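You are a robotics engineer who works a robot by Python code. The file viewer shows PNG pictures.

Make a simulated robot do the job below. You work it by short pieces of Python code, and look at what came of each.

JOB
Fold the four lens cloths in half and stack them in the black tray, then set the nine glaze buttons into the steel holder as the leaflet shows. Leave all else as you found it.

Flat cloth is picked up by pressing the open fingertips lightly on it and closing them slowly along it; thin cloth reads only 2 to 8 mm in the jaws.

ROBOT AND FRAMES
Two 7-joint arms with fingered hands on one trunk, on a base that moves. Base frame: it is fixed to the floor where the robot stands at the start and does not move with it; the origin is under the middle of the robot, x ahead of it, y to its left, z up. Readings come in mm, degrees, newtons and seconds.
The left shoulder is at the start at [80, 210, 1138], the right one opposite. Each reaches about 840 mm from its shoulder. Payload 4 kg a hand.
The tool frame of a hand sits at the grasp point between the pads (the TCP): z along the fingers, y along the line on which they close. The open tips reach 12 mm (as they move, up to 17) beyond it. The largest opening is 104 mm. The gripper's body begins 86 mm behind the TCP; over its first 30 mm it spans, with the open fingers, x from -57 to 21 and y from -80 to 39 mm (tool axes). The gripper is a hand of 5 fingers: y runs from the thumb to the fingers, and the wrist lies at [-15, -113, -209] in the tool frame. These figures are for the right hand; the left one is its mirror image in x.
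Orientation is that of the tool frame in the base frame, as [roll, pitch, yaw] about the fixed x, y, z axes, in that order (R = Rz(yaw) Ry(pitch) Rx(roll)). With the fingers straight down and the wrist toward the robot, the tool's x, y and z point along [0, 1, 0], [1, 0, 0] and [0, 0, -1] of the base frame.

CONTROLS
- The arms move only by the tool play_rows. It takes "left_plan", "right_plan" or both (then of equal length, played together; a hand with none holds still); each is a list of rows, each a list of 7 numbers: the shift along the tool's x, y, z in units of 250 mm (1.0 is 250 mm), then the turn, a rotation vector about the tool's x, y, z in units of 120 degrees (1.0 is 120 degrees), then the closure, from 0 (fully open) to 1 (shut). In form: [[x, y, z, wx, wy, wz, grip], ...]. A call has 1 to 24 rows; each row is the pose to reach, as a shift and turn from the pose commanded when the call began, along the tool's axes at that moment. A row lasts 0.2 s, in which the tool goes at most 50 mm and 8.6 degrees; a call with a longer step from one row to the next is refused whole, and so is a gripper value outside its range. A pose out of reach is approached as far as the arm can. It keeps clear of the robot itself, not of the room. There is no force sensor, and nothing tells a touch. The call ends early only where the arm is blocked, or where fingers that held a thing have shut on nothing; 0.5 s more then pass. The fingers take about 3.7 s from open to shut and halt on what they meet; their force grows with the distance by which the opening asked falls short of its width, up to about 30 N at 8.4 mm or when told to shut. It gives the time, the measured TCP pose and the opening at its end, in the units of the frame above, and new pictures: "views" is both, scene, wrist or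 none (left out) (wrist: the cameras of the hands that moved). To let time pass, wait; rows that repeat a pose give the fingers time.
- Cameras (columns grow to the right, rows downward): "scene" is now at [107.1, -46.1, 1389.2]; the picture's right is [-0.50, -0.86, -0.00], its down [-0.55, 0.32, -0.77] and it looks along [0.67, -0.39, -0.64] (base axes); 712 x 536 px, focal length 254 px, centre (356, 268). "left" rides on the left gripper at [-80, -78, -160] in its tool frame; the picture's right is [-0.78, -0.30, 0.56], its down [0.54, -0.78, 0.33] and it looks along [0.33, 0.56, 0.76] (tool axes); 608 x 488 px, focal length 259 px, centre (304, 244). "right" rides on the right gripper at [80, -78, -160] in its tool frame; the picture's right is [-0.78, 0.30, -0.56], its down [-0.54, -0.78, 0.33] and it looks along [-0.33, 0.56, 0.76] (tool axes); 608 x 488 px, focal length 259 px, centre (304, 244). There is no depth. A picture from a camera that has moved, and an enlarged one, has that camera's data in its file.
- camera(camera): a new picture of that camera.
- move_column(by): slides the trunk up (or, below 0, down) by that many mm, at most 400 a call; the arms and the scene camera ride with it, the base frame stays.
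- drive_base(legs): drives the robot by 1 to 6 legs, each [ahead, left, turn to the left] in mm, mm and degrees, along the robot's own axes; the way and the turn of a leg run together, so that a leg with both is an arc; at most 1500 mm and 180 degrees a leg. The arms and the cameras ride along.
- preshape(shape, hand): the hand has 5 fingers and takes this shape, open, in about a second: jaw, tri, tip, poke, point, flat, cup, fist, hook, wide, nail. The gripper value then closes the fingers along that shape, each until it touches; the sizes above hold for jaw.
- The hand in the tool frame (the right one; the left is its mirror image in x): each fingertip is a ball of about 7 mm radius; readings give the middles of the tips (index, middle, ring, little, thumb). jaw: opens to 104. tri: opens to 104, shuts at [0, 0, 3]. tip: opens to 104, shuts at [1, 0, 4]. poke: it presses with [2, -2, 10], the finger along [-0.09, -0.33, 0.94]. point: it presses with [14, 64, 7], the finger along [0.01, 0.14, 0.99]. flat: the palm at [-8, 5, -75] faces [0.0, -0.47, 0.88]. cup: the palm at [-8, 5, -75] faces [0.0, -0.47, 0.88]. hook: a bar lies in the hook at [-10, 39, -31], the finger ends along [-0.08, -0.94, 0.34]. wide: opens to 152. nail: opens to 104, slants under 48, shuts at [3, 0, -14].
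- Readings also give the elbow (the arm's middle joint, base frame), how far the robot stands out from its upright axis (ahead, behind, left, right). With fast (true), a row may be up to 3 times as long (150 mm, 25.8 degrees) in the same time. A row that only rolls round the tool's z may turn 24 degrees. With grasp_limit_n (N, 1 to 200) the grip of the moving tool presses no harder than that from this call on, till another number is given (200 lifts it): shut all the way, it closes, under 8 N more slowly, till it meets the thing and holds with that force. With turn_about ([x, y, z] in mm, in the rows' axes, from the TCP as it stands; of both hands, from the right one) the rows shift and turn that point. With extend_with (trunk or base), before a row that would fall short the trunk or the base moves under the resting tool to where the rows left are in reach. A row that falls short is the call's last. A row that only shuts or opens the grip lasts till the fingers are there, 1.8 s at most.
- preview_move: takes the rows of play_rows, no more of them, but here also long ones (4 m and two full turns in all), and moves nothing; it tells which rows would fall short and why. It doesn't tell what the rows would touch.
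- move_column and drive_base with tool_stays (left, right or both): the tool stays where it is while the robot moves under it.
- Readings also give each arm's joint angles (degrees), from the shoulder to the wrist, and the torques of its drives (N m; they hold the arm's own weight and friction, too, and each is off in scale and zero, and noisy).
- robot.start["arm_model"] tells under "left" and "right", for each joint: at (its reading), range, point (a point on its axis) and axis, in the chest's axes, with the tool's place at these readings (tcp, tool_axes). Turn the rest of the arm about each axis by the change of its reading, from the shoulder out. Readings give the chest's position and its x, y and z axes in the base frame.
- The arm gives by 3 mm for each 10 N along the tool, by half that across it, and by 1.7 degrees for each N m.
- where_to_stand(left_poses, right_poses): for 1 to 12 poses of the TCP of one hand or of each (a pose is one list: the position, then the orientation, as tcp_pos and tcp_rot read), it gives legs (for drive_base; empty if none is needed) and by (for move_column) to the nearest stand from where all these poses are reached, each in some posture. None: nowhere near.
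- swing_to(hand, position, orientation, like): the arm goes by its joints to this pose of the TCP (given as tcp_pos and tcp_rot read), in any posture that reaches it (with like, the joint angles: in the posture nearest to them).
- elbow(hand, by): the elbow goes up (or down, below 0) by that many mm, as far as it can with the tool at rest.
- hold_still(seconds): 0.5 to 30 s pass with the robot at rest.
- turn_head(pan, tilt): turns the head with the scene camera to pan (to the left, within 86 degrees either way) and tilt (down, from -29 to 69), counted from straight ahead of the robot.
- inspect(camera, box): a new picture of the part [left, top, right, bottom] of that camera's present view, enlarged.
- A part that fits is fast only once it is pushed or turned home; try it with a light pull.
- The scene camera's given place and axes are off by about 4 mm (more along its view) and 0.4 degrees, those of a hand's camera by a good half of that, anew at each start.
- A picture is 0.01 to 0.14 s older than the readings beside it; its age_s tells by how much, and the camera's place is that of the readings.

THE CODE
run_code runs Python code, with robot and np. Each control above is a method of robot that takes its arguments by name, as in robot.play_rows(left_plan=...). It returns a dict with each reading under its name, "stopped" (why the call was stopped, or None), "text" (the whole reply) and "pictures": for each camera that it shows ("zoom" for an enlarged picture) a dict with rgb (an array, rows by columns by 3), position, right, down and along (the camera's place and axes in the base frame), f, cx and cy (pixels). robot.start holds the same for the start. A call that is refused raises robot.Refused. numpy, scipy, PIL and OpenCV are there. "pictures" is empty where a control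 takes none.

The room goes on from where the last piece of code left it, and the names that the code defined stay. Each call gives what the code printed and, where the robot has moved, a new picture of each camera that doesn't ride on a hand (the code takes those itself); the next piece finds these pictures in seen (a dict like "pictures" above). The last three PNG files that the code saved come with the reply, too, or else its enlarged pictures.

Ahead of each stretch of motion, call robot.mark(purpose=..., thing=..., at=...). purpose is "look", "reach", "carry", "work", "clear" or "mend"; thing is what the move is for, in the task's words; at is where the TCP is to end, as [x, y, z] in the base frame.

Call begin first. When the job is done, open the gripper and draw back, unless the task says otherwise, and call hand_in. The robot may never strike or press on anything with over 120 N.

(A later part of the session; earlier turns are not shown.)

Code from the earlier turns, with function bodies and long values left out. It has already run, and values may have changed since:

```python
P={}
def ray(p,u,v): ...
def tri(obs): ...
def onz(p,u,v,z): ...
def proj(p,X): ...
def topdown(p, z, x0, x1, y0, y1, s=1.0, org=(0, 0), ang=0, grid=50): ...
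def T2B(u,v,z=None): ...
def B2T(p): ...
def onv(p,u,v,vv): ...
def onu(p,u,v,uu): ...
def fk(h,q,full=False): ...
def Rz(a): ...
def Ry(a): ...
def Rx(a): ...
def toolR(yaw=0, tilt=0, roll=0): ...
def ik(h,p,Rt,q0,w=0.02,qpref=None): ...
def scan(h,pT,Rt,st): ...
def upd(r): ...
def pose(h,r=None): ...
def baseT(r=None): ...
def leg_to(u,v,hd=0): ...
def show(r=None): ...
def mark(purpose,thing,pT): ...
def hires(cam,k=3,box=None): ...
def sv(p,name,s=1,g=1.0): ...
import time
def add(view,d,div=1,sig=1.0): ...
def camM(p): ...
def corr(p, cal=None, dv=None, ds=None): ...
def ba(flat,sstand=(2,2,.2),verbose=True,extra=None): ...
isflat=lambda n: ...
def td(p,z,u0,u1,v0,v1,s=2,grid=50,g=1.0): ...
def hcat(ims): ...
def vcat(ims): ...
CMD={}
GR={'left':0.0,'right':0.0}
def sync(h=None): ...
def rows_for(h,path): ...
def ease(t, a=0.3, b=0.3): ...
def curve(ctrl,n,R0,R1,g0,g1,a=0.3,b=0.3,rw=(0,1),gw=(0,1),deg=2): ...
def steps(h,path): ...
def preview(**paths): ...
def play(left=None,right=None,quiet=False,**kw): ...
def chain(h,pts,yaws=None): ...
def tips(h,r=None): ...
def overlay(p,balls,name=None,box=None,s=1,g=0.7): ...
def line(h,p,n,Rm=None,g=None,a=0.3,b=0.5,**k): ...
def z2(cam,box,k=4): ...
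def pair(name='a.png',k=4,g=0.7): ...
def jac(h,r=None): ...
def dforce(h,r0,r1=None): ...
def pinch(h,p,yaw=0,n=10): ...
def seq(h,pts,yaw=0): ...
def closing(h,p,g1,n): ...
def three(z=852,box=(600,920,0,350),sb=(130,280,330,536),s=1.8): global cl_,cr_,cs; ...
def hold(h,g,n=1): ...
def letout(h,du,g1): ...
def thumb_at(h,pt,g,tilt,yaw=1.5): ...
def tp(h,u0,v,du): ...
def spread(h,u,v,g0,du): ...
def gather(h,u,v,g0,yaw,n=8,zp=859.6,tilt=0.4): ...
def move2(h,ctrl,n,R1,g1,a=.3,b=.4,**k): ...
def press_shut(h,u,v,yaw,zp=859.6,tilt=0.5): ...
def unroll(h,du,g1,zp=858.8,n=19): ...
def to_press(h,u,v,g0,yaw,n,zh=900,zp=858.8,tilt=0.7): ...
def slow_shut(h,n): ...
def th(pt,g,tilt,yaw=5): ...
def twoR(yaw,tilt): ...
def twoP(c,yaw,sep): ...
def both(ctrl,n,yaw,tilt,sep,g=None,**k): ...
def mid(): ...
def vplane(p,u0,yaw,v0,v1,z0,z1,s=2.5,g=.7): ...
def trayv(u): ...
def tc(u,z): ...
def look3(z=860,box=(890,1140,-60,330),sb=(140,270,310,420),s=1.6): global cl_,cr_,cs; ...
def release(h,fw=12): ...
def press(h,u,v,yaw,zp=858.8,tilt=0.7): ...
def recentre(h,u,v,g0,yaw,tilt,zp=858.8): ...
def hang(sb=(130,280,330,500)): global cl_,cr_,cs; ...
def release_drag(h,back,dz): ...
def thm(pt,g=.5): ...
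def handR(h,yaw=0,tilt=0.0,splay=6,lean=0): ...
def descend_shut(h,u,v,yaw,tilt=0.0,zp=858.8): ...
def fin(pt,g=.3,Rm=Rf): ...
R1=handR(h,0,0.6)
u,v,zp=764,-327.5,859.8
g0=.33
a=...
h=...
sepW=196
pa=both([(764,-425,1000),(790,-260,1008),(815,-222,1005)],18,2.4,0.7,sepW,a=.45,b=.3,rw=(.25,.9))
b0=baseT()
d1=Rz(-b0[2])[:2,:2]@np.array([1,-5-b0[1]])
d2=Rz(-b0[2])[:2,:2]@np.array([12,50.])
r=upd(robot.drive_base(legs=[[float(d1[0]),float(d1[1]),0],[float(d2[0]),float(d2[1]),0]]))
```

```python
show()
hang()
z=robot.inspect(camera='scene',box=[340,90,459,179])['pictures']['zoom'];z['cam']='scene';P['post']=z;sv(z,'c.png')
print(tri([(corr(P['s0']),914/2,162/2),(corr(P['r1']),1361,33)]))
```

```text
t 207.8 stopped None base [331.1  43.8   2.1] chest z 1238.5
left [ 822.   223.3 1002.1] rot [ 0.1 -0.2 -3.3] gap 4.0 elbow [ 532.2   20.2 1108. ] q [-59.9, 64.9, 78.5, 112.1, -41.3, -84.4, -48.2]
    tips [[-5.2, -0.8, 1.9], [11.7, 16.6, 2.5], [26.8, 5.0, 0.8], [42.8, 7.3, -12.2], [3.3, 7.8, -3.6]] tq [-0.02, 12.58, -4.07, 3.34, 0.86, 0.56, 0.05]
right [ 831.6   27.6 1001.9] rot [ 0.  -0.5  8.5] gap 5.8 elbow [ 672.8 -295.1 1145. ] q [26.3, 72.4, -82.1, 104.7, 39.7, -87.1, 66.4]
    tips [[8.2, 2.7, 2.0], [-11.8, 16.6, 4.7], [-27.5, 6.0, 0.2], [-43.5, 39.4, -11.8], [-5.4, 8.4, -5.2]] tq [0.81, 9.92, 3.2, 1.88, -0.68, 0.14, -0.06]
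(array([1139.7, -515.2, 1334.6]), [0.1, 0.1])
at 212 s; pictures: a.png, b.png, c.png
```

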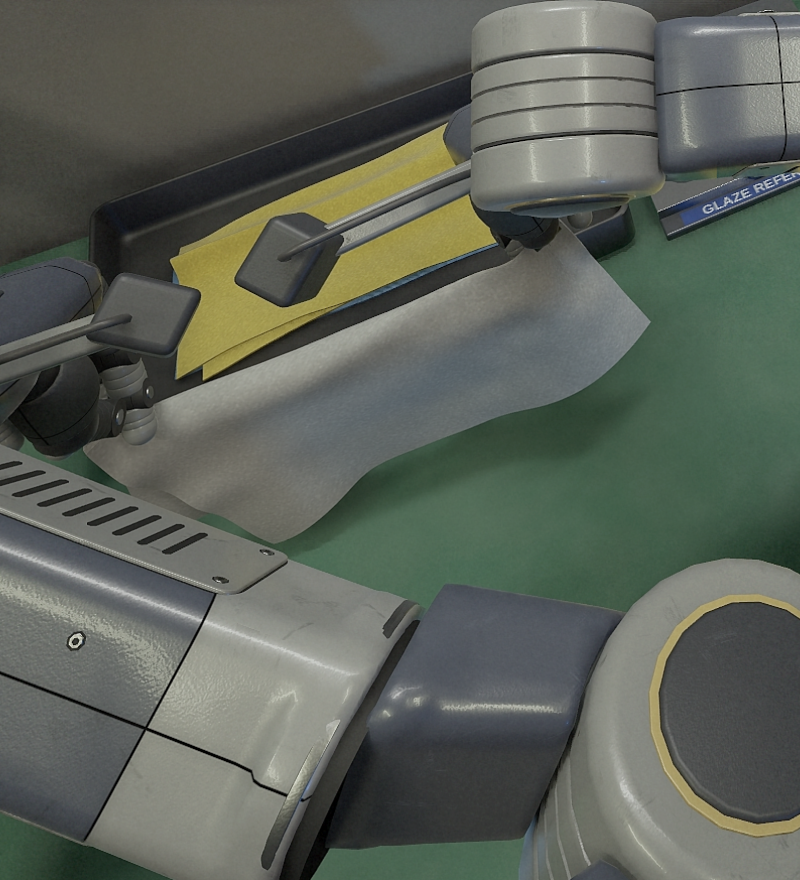

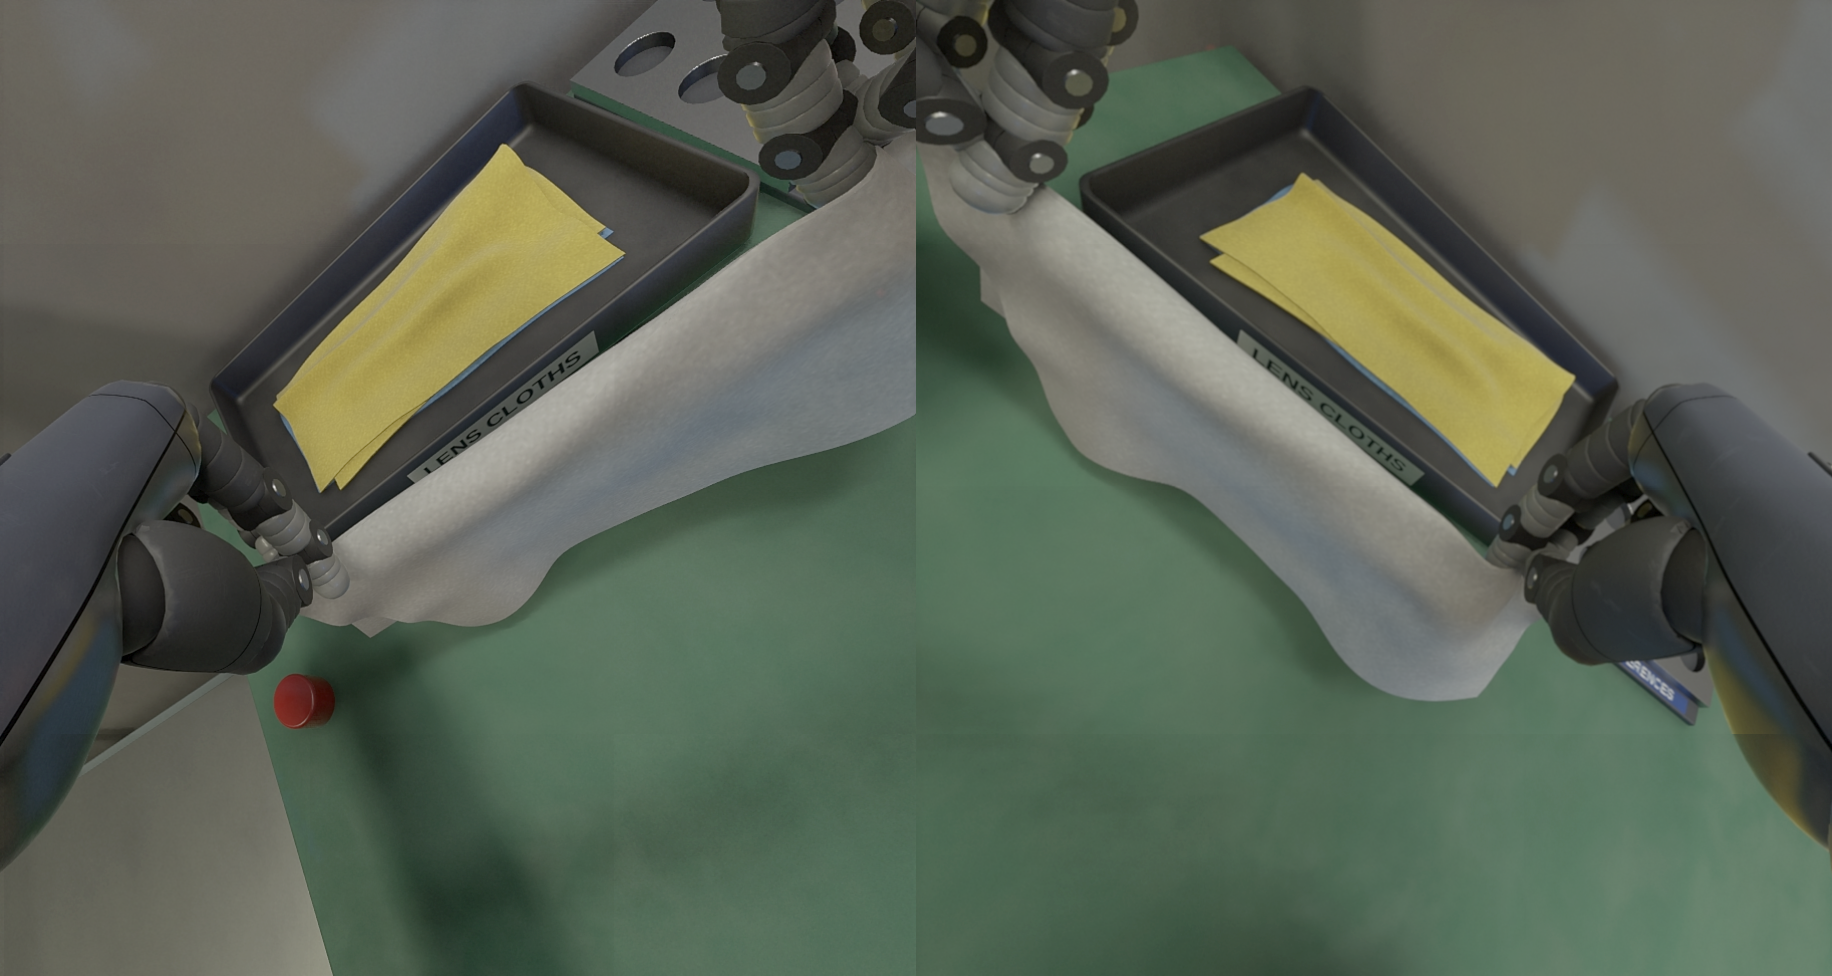

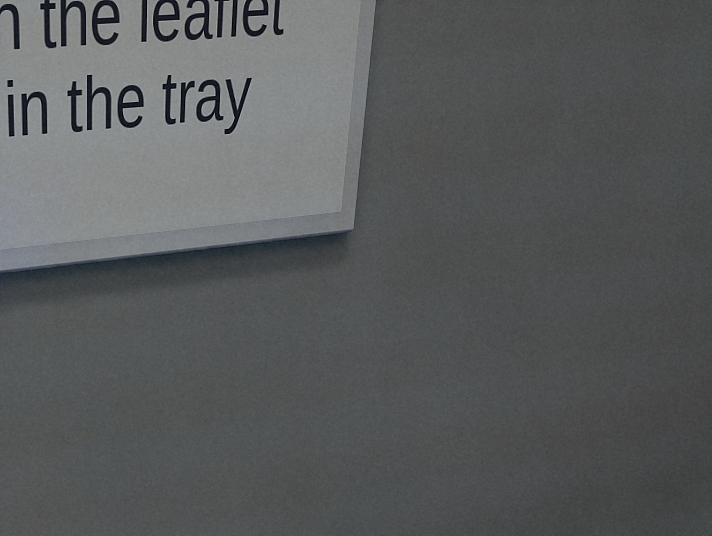

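```python
import inspect as _i
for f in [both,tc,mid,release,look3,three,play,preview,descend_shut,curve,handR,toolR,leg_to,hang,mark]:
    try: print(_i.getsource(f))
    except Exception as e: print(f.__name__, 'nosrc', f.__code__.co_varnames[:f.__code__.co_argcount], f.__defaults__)
show()
pa=both([tc(905,985),tc(980,962),tc(1028,912),tc(1057,888)],19,2.4,0.7,198,a=.2,b=.55)
print(type(pa), len(pa))
```

```text
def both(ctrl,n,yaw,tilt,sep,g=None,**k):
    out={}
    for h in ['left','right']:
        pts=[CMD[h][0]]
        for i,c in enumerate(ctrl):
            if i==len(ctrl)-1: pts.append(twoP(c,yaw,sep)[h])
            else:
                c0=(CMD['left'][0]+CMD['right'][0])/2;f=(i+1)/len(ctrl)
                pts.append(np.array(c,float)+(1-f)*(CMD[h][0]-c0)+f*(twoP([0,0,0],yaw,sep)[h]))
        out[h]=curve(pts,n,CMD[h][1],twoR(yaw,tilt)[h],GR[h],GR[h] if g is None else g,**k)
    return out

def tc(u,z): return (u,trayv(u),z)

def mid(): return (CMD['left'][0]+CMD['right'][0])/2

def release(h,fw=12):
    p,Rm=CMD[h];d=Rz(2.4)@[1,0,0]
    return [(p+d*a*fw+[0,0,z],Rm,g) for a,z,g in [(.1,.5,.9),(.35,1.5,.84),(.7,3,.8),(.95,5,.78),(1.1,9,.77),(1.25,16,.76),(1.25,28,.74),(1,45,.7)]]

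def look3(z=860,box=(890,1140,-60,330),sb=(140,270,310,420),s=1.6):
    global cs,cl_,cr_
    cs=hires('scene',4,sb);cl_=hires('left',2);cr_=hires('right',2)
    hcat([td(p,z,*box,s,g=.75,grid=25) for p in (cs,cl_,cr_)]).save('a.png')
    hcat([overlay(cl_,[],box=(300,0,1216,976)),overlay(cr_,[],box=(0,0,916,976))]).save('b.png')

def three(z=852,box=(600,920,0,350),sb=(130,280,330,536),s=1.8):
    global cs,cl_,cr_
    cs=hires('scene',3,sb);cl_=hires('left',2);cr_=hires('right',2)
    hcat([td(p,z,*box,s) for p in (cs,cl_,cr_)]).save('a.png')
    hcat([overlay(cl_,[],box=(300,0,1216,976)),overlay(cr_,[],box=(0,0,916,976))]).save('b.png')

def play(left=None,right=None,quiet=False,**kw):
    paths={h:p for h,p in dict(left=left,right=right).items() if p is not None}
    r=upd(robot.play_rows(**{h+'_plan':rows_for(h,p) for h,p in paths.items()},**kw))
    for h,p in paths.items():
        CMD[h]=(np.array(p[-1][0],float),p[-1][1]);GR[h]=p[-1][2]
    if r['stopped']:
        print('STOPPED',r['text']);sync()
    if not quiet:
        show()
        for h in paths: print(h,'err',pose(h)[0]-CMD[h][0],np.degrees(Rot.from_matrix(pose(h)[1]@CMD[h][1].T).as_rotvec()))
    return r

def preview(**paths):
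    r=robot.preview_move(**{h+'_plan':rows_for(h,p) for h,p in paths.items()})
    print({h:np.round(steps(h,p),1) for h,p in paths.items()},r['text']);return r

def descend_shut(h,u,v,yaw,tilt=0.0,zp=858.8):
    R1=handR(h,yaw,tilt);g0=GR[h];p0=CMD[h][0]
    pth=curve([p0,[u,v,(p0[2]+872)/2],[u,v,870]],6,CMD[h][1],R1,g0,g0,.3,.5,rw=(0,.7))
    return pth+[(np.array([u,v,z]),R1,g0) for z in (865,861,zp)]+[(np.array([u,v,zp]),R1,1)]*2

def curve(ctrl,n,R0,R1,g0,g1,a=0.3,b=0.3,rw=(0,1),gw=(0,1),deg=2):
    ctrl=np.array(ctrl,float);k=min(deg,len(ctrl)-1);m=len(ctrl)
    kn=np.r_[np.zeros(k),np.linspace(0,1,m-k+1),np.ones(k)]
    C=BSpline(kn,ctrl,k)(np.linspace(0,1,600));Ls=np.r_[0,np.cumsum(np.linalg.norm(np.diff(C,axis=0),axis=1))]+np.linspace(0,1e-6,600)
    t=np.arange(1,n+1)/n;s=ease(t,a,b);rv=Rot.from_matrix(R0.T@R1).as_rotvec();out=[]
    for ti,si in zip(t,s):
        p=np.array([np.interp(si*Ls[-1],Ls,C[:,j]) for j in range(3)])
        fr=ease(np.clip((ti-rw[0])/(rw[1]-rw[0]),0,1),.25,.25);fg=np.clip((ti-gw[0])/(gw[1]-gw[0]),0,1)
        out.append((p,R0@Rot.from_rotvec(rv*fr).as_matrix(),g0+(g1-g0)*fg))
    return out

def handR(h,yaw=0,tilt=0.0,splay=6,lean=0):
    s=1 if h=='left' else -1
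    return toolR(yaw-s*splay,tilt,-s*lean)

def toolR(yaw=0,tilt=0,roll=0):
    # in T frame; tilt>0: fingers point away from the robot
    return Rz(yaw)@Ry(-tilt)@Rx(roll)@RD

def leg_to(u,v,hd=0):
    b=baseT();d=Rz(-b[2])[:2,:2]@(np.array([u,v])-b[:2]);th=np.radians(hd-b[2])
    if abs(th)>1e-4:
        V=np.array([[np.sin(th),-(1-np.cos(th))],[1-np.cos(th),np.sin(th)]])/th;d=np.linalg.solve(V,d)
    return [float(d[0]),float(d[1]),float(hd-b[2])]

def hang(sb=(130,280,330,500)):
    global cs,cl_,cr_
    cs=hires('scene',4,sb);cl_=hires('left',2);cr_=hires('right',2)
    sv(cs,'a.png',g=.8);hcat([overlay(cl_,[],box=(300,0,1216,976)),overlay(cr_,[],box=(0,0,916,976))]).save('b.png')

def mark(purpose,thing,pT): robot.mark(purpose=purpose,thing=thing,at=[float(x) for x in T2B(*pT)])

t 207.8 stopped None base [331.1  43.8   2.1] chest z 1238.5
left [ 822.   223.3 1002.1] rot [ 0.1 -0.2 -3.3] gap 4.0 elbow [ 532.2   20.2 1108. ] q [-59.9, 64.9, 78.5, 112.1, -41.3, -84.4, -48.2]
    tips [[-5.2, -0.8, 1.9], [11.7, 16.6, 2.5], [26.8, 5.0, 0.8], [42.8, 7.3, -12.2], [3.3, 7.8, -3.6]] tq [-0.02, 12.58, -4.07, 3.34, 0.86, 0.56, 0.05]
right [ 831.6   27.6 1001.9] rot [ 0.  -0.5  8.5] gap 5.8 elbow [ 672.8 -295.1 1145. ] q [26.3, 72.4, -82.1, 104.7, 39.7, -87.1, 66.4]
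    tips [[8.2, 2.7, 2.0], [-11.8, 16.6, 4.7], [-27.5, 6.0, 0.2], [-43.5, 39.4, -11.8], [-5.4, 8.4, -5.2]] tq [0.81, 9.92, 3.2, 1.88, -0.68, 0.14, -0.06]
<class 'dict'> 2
at 212 s; pictures: none, as the robot has not moved
```

```python
pa=both([tc(905,985),tc(980,962),tc(1028,912),tc(1057,888)],19,2.4,0.7,198,a=.2,b=.55)
preview(**pa)
for p in pa['left'][::2]: print(np.round(p[0],1))
hang()
```

```text
{'left': array([18.4,  0. ]), 'right': array([18.3,  0. ])} every row is in reach
left fingertips at the last pose, as now bent (base frame): [[1061.0, -176.0, 887.0], [1084.0, -169.0, 886.0], [1081.0, -150.0, 888.0], [1089.0, -136.0, 901.0], [1073.0, -173.0, 893.0]]
right fingertips at the last pose, as now bent (base frame): [[1004.0, -352.0, 887.0], [1013.0, -375.0, 884.0], [999.0, -387.0, 889.0], [1028.0, -410.0, 901.0], [1006.0, -366.0, 894.0]]
[ 827.8  223.6 1000.8]
[854.9 225.  994.8]
[890.4 226.9 986.4]
[925.9 228.6 977.1]
[960.4 230.2 964.9]
[990.5 231.6 945.6]
[1013.5  232.7  923.1]
[1032.6  233.7  905.3]
[1046.3  234.4  893.5]
[1052.9  234.7  888. ]
at 212 s; pictures: scene, a.png, b.png
```

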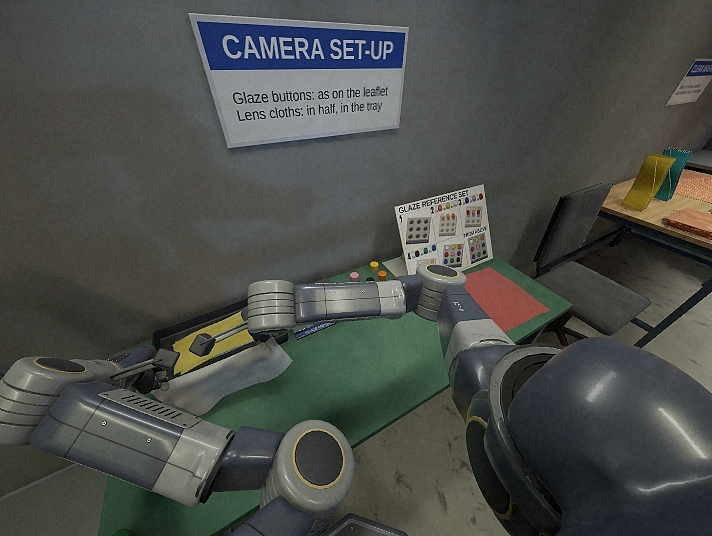

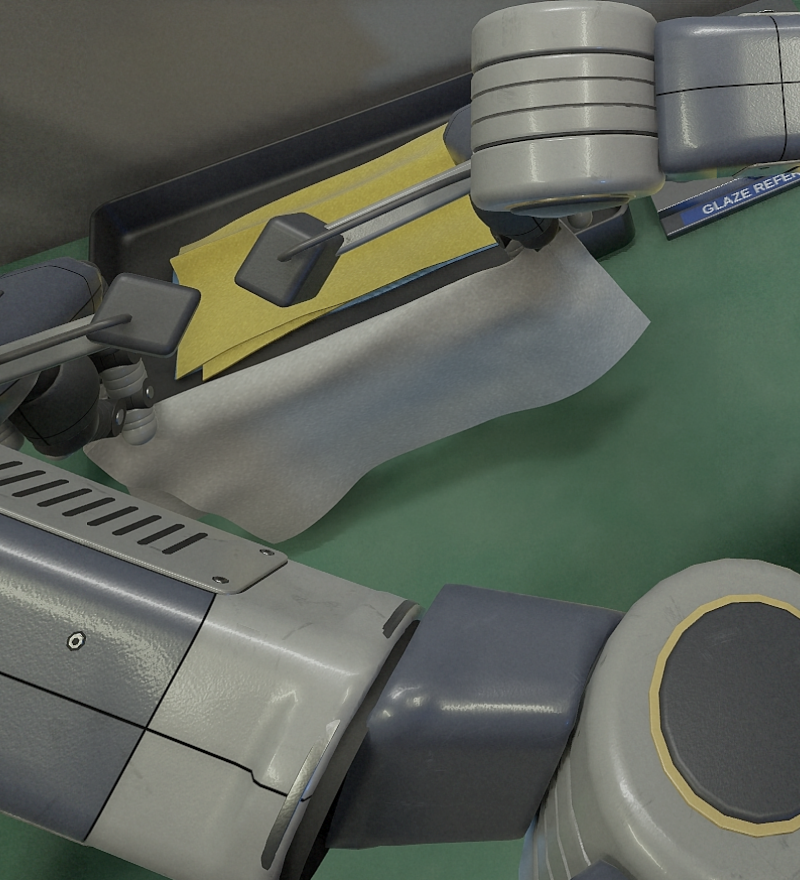

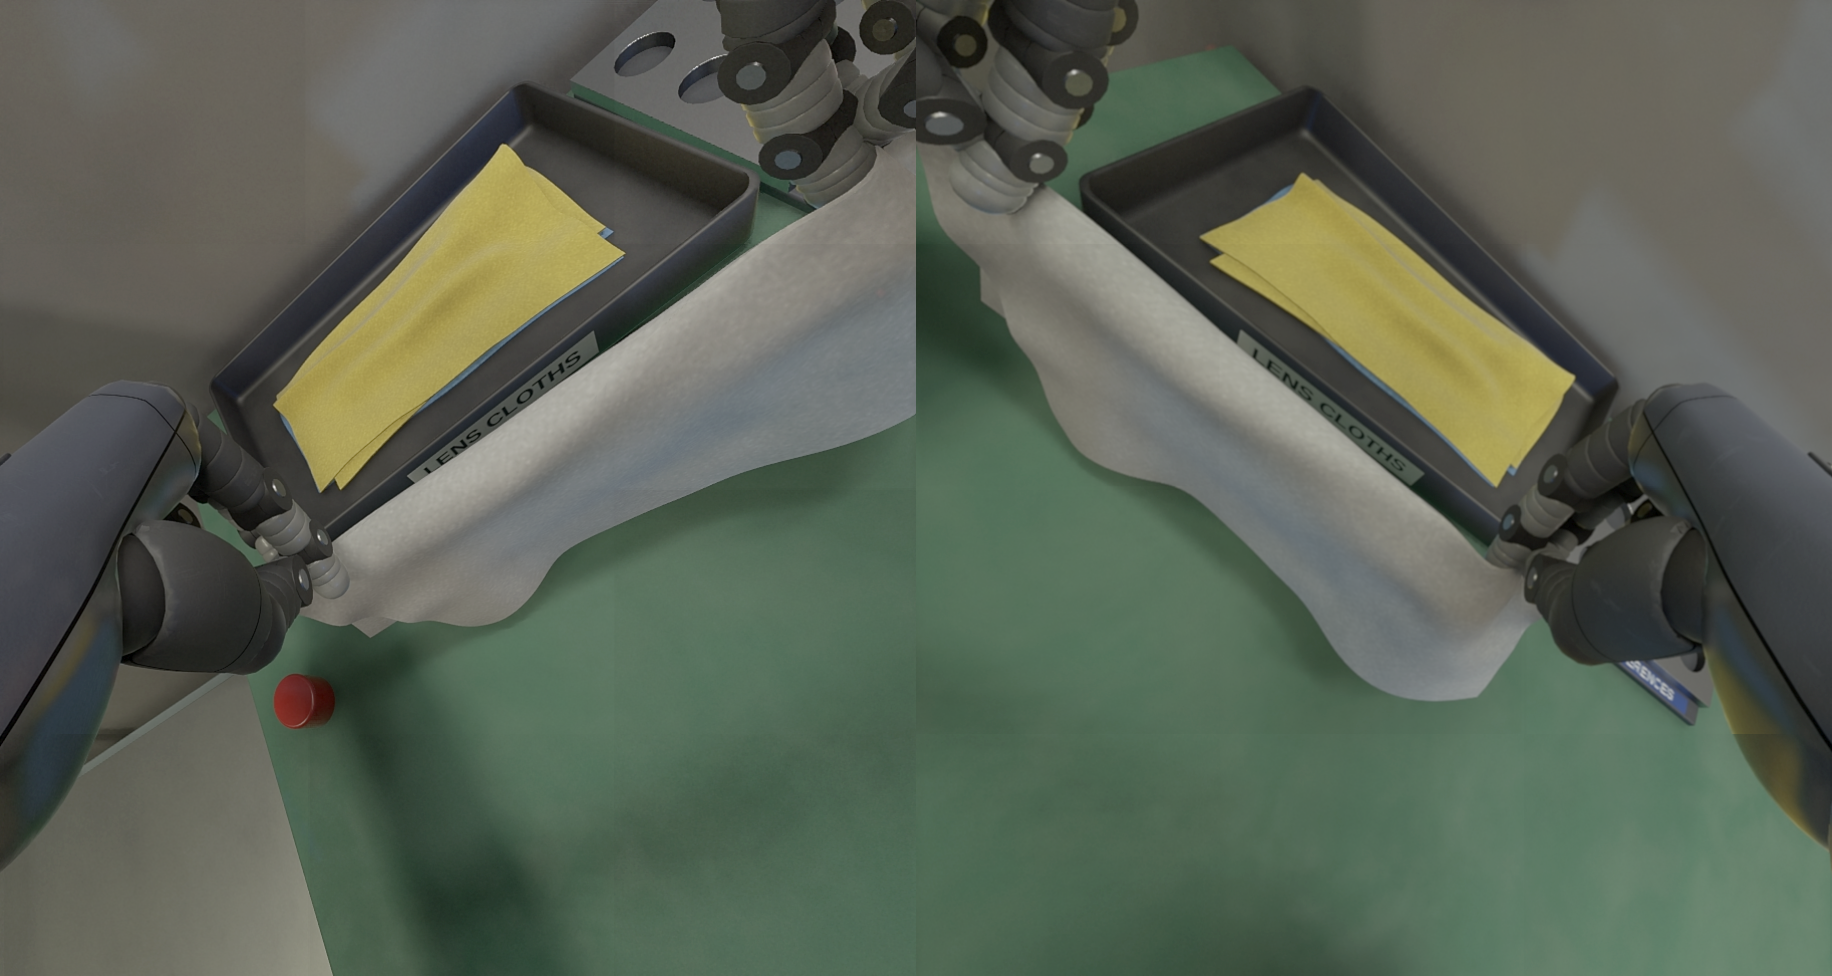

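```python
mark('carry','white lens cloth',tc(1057,888))
r=play(**pa)
look3(866)
```

```text
t 216.0 stopped None base [330.8  43.6   2.1] chest z 1238.5
left [1052.7  234.   888.5] rot [-0.  -0.5 -3.4] gap 4.0 elbow [ 655.6  145.7 1119. ] q [-22.6, 67.7, 71.7, 40.9, -44.8, -50.1, -28.6]
    tips [[-5.6, -1.7, 2.1], [11.7, 16.6, 2.5], [26.8, 5.0, 0.8], [42.8, 7.3, -12.2], [3.3, 7.8, -3.6]] tq [0.44, 20.67, -3.03, 4.18, 0.3, 0.98, 0.13]
right [1061.2   36.2  888. ] rot [ 0.  -0.5  8.5] gap 5.8 elbow [ 702.7 -170.2 1137. ] q [0.1, 71.2, -75.1, 30.8, 48.4, -47.6, 32.5]
    tips [[8.2, 2.7, 2.0], [-11.8, 16.6, 4.7], [-27.5, 6.0, 0.2], [-43.5, 39.4, -11.8], [-5.4, 8.4, -5.2]] tq [0.56, 14.95, 1.05, 2.95, -0.32, 0.54, -0.12]
left err [-0.2 -0.7  0.5] [0.  0.2 0.2]
right err [ 0.1 -0.6  0. ] [-0.   0.2  0.1]
at 216 s; pictures: scene, a.png, b.png
```

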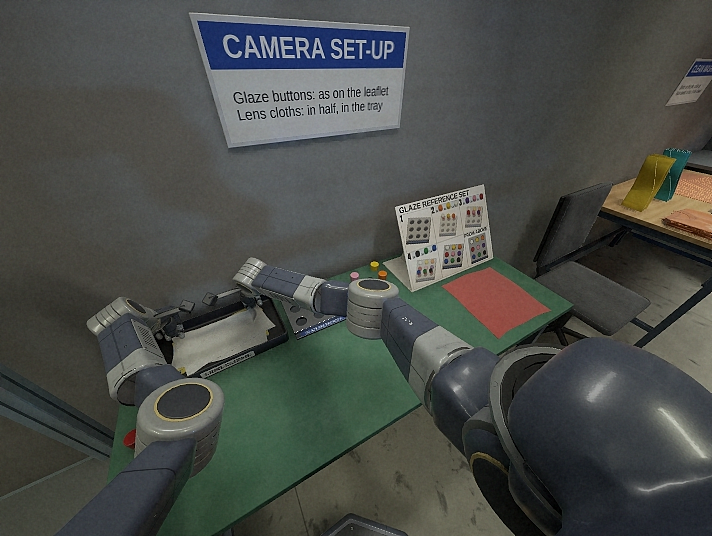

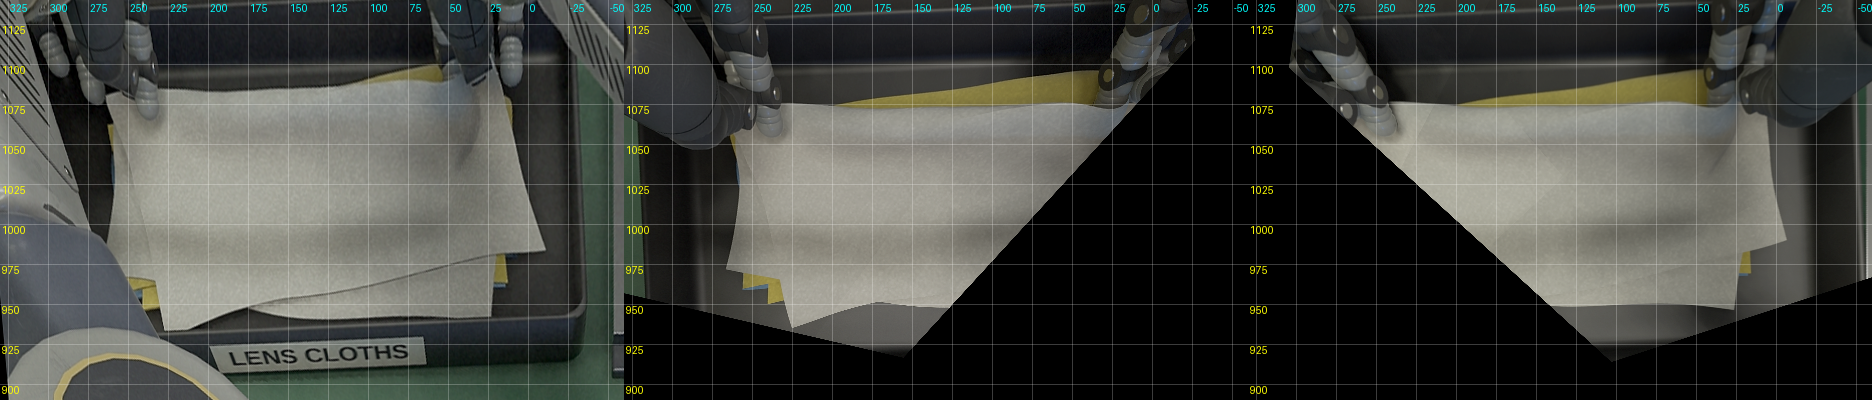

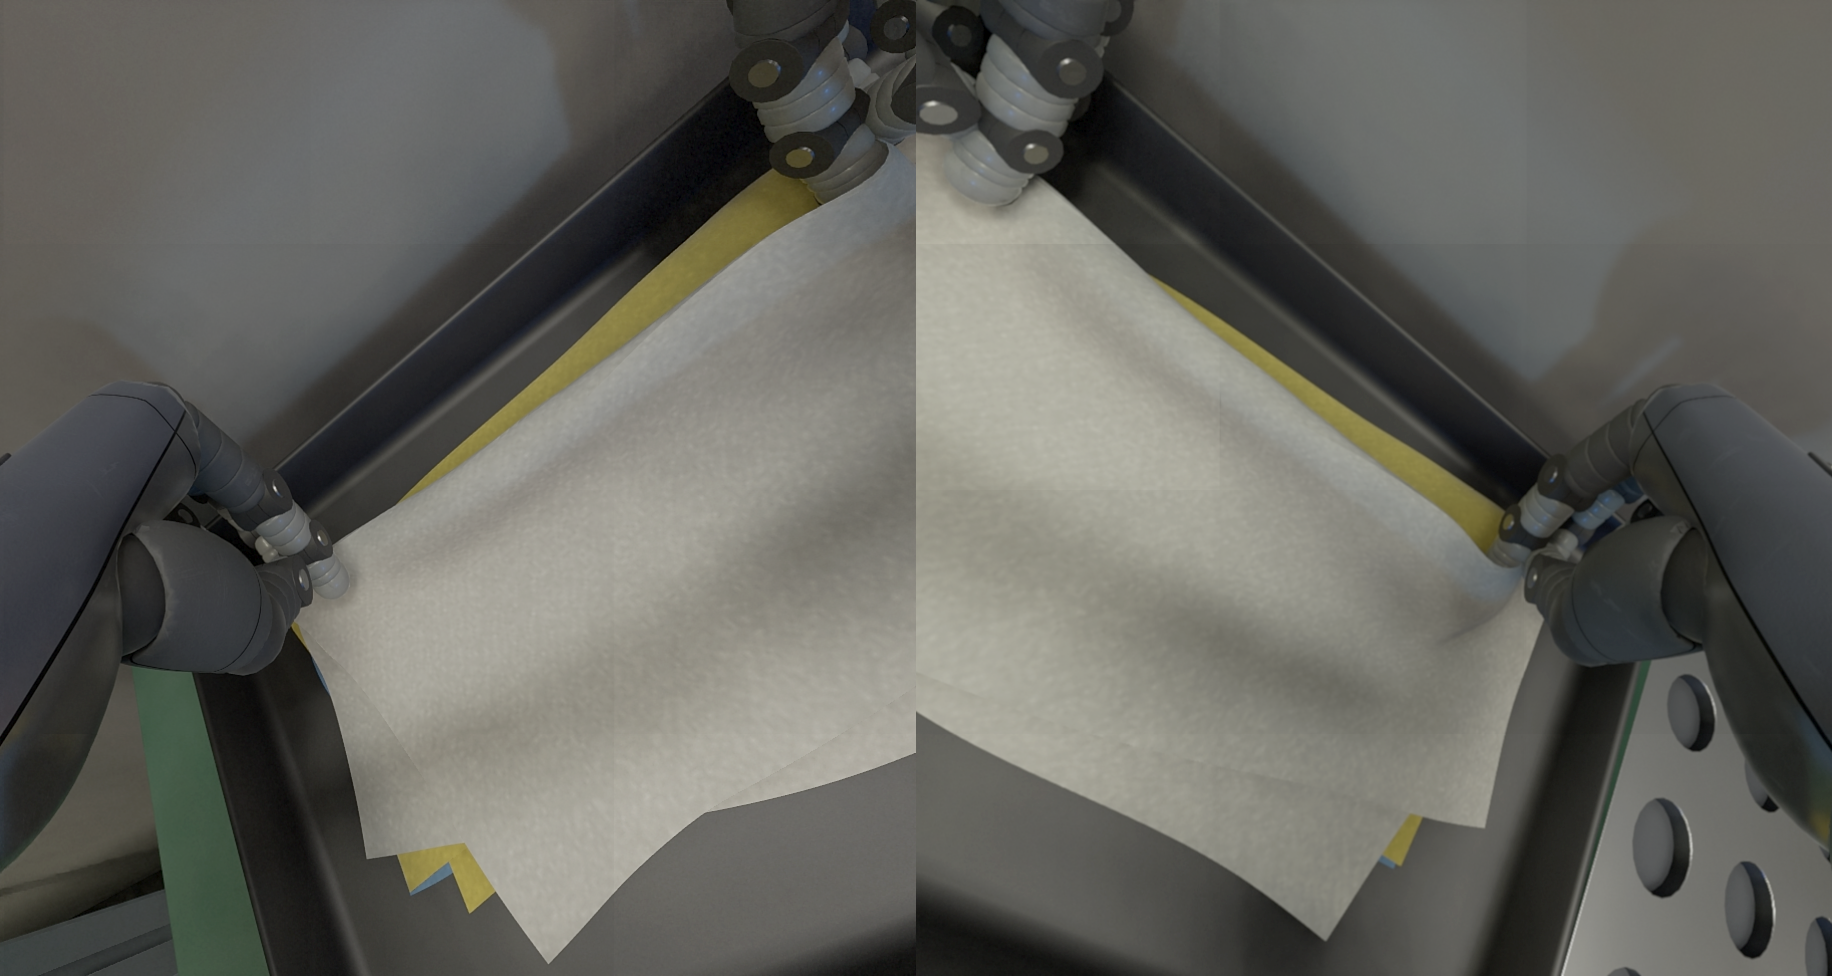

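```python
pl,Rl=CMD['left'];pr,Rr=CMD['right']
L=[(pl+np.array([0,4,0])*s,Rl,1) for s in (.2,.55,.85,1)]
Rr_=[(pr+np.array([16,5,2])*s,Rr,1) for s in (.2,.55,.85,1)]
pl2=L[-1][0];pr2=Rr_[-1][0]
for a,z,g in [(.1,.5,.9),(.4,1.5,.84),(.75,3,.8),(1,5,.78)]:
    L.append((pl2+[7*a,0,z],Rl,g));Rr_.append((pr2+[-5*a,0,z],Rr,g))
preview(left=L,right=Rr_)
```

```text
{'left': array([2.9, 0. ]), 'right': array([5.9, 0. ])} every row is in reach
left fingertips at the last pose, as now bent (base frame): [[1069.0, -175.0, 892.0], [1092.0, -168.0, 891.0], [1088.0, -149.0, 893.0], [1097.0, -135.0, 906.0], [1081.0, -172.0, 898.0]]
right fingertips at the last pose, as now bent (base frame): [[1016.0, -351.0, 894.0], [1025.0, -374.0, 891.0], [1011.0, -386.0, 896.0], [1040.0, -409.0, 908.0], [1018.0, -365.0, 901.0]]
at 216 s; pictures: scene
```

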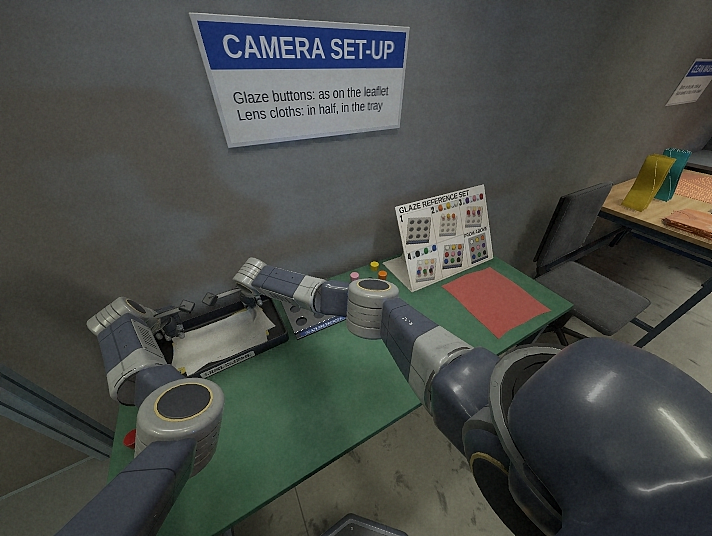

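```python
mark('carry','white lens cloth',mid()+[9,4,6])
r=play(left=L,right=Rr_)
look3(866)
```

```text
t 219.2 stopped None base [330.8  43.6   2.1] chest z 1238.5
left [1059.4  237.9  893.7] rot [-0.  -0.5 -3.4] gap 22.5 elbow [ 660.6  152.  1123. ] q [-20.8, 68.7, 70.9, 38.5, -45.5, -50.0, -27.7]
    tips [[-6.1, 17.9, 3.3], [10.6, 17.6, 3.9], [26.6, 18.7, -0.2], [41.9, 20.8, -12.7], [0.5, -20.7, 3.0]] tq [0.11, 20.77, -2.64, 4.46, 0.45, 0.83, 0.07]
right [1072.    40.8  895.9] rot [ 0.  -0.5  8.5] gap 20.8 elbow [ 705.6 -153.  1145. ] q [-3.1, 72.8, -73.2, 25.0, 50.2, -46.8, 29.0]
    tips [[5.6, 18.4, 4.4], [-11.1, 17.5, 4.3], [-27.3, 19.1, 0.7], [-42.3, 21.1, -12.2], [0.1, -19.1, 2.9]] tq [0.27, 14.89, 0.69, 3.43, -0.28, 0.54, -0.06]
left err [-0.4 -0.8  0.7] [0.  0.2 0.2]
right err [-0.1 -1.1  0.9] [-0.   0.2  0.1]
at 219 s; pictures: scene, a.png, b.png
```

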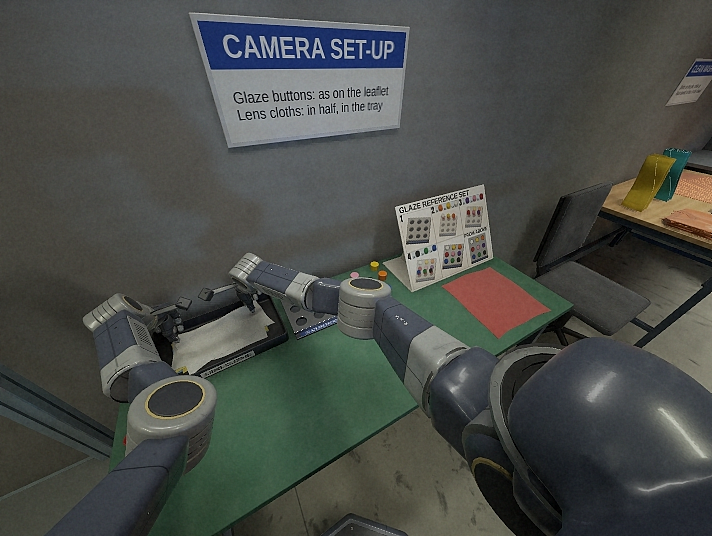

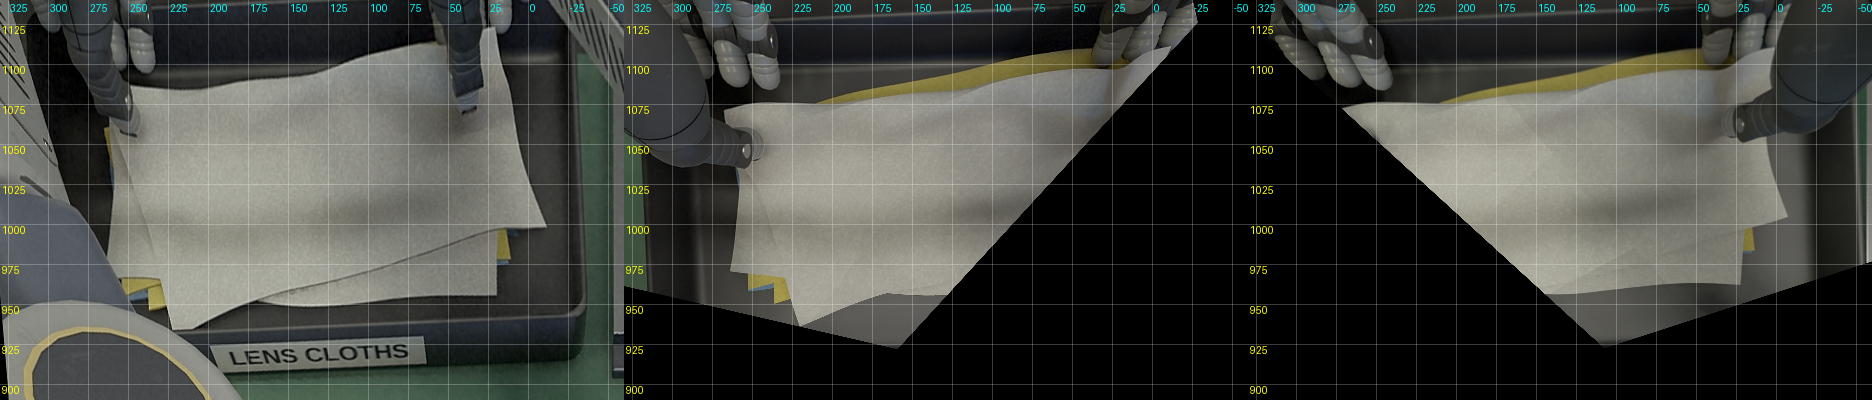

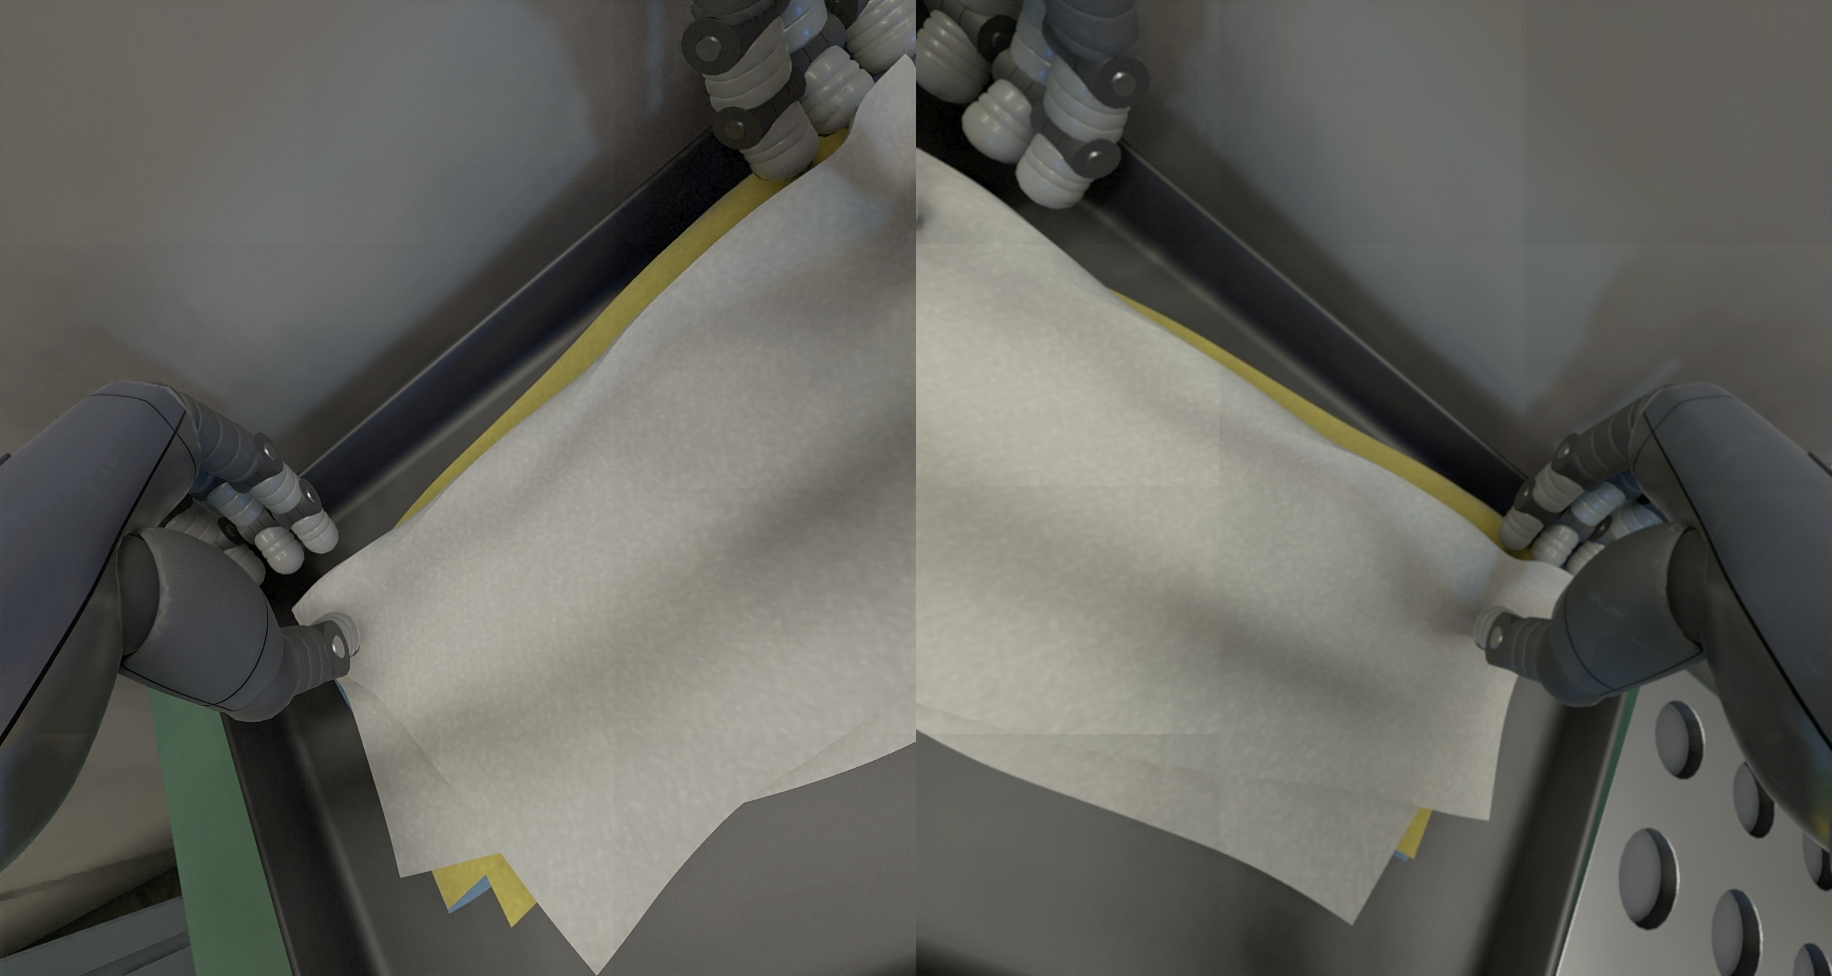

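```python
pl,Rl=CMD['left'];pr,Rr=CMD['right']
S=[.08,.25,.5,.75,.92,1]
L=[(pl+np.array([15,3,-4])*[s,s,min(1,2*s)],Rl,GR['left']) for s in S]
Rr_=[(pr+np.array([-17,2,-1])*[s,s,min(1,2*s)],Rr,GR['right']) for s in S]
mark('mend','white lens cloth',mid()+[-1,2,-2])
r=play(left=L,right=Rr_)
look3(866)
```

```text
t 221.5 stopped None base [330.8  43.6   2.1] chest z 1238.2
left [1074.5  241.   891.3] rot [-0.  -0.6 -3.4] gap 23.1 elbow [ 670.9  172.3 1129. ] q [-16.3, 70.1, 69.1, 30.2, -47.8, -47.3, -24.0]
    tips [[-6.1, 17.9, 3.3], [10.6, 18.2, 3.2], [26.6, 18.7, -0.2], [41.9, 20.8, -12.7], [0.5, -20.7, 3.0]] tq [0.57, 20.93, -2.08, 4.22, 0.28, 1.2, 0.07]
right [1054.8   43.1  895.1] rot [ 0.  -0.5  8.5] gap 20.8 elbow [ 704.8 -172.6 1141. ] q [0.7, 72.0, -77.3, 33.5, 48.7, -48.9, 35.2]
    tips [[5.6, 18.4, 4.4], [-11.1, 17.5, 4.3], [-27.3, 19.1, 0.7], [-42.3, 21.1, -12.2], [0.1, -19.1, 2.9]] tq [-0.07, 14.66, 1.64, 2.5, -0.19, 0.59, -0.11]
left err [-0.3 -0.7  2.3] [0.  0.1 0.2]
right err [-0.3 -0.8  1.1] [-0.   0.2  0.1]
at 221 s; pictures: scene, a.png, b.png
```

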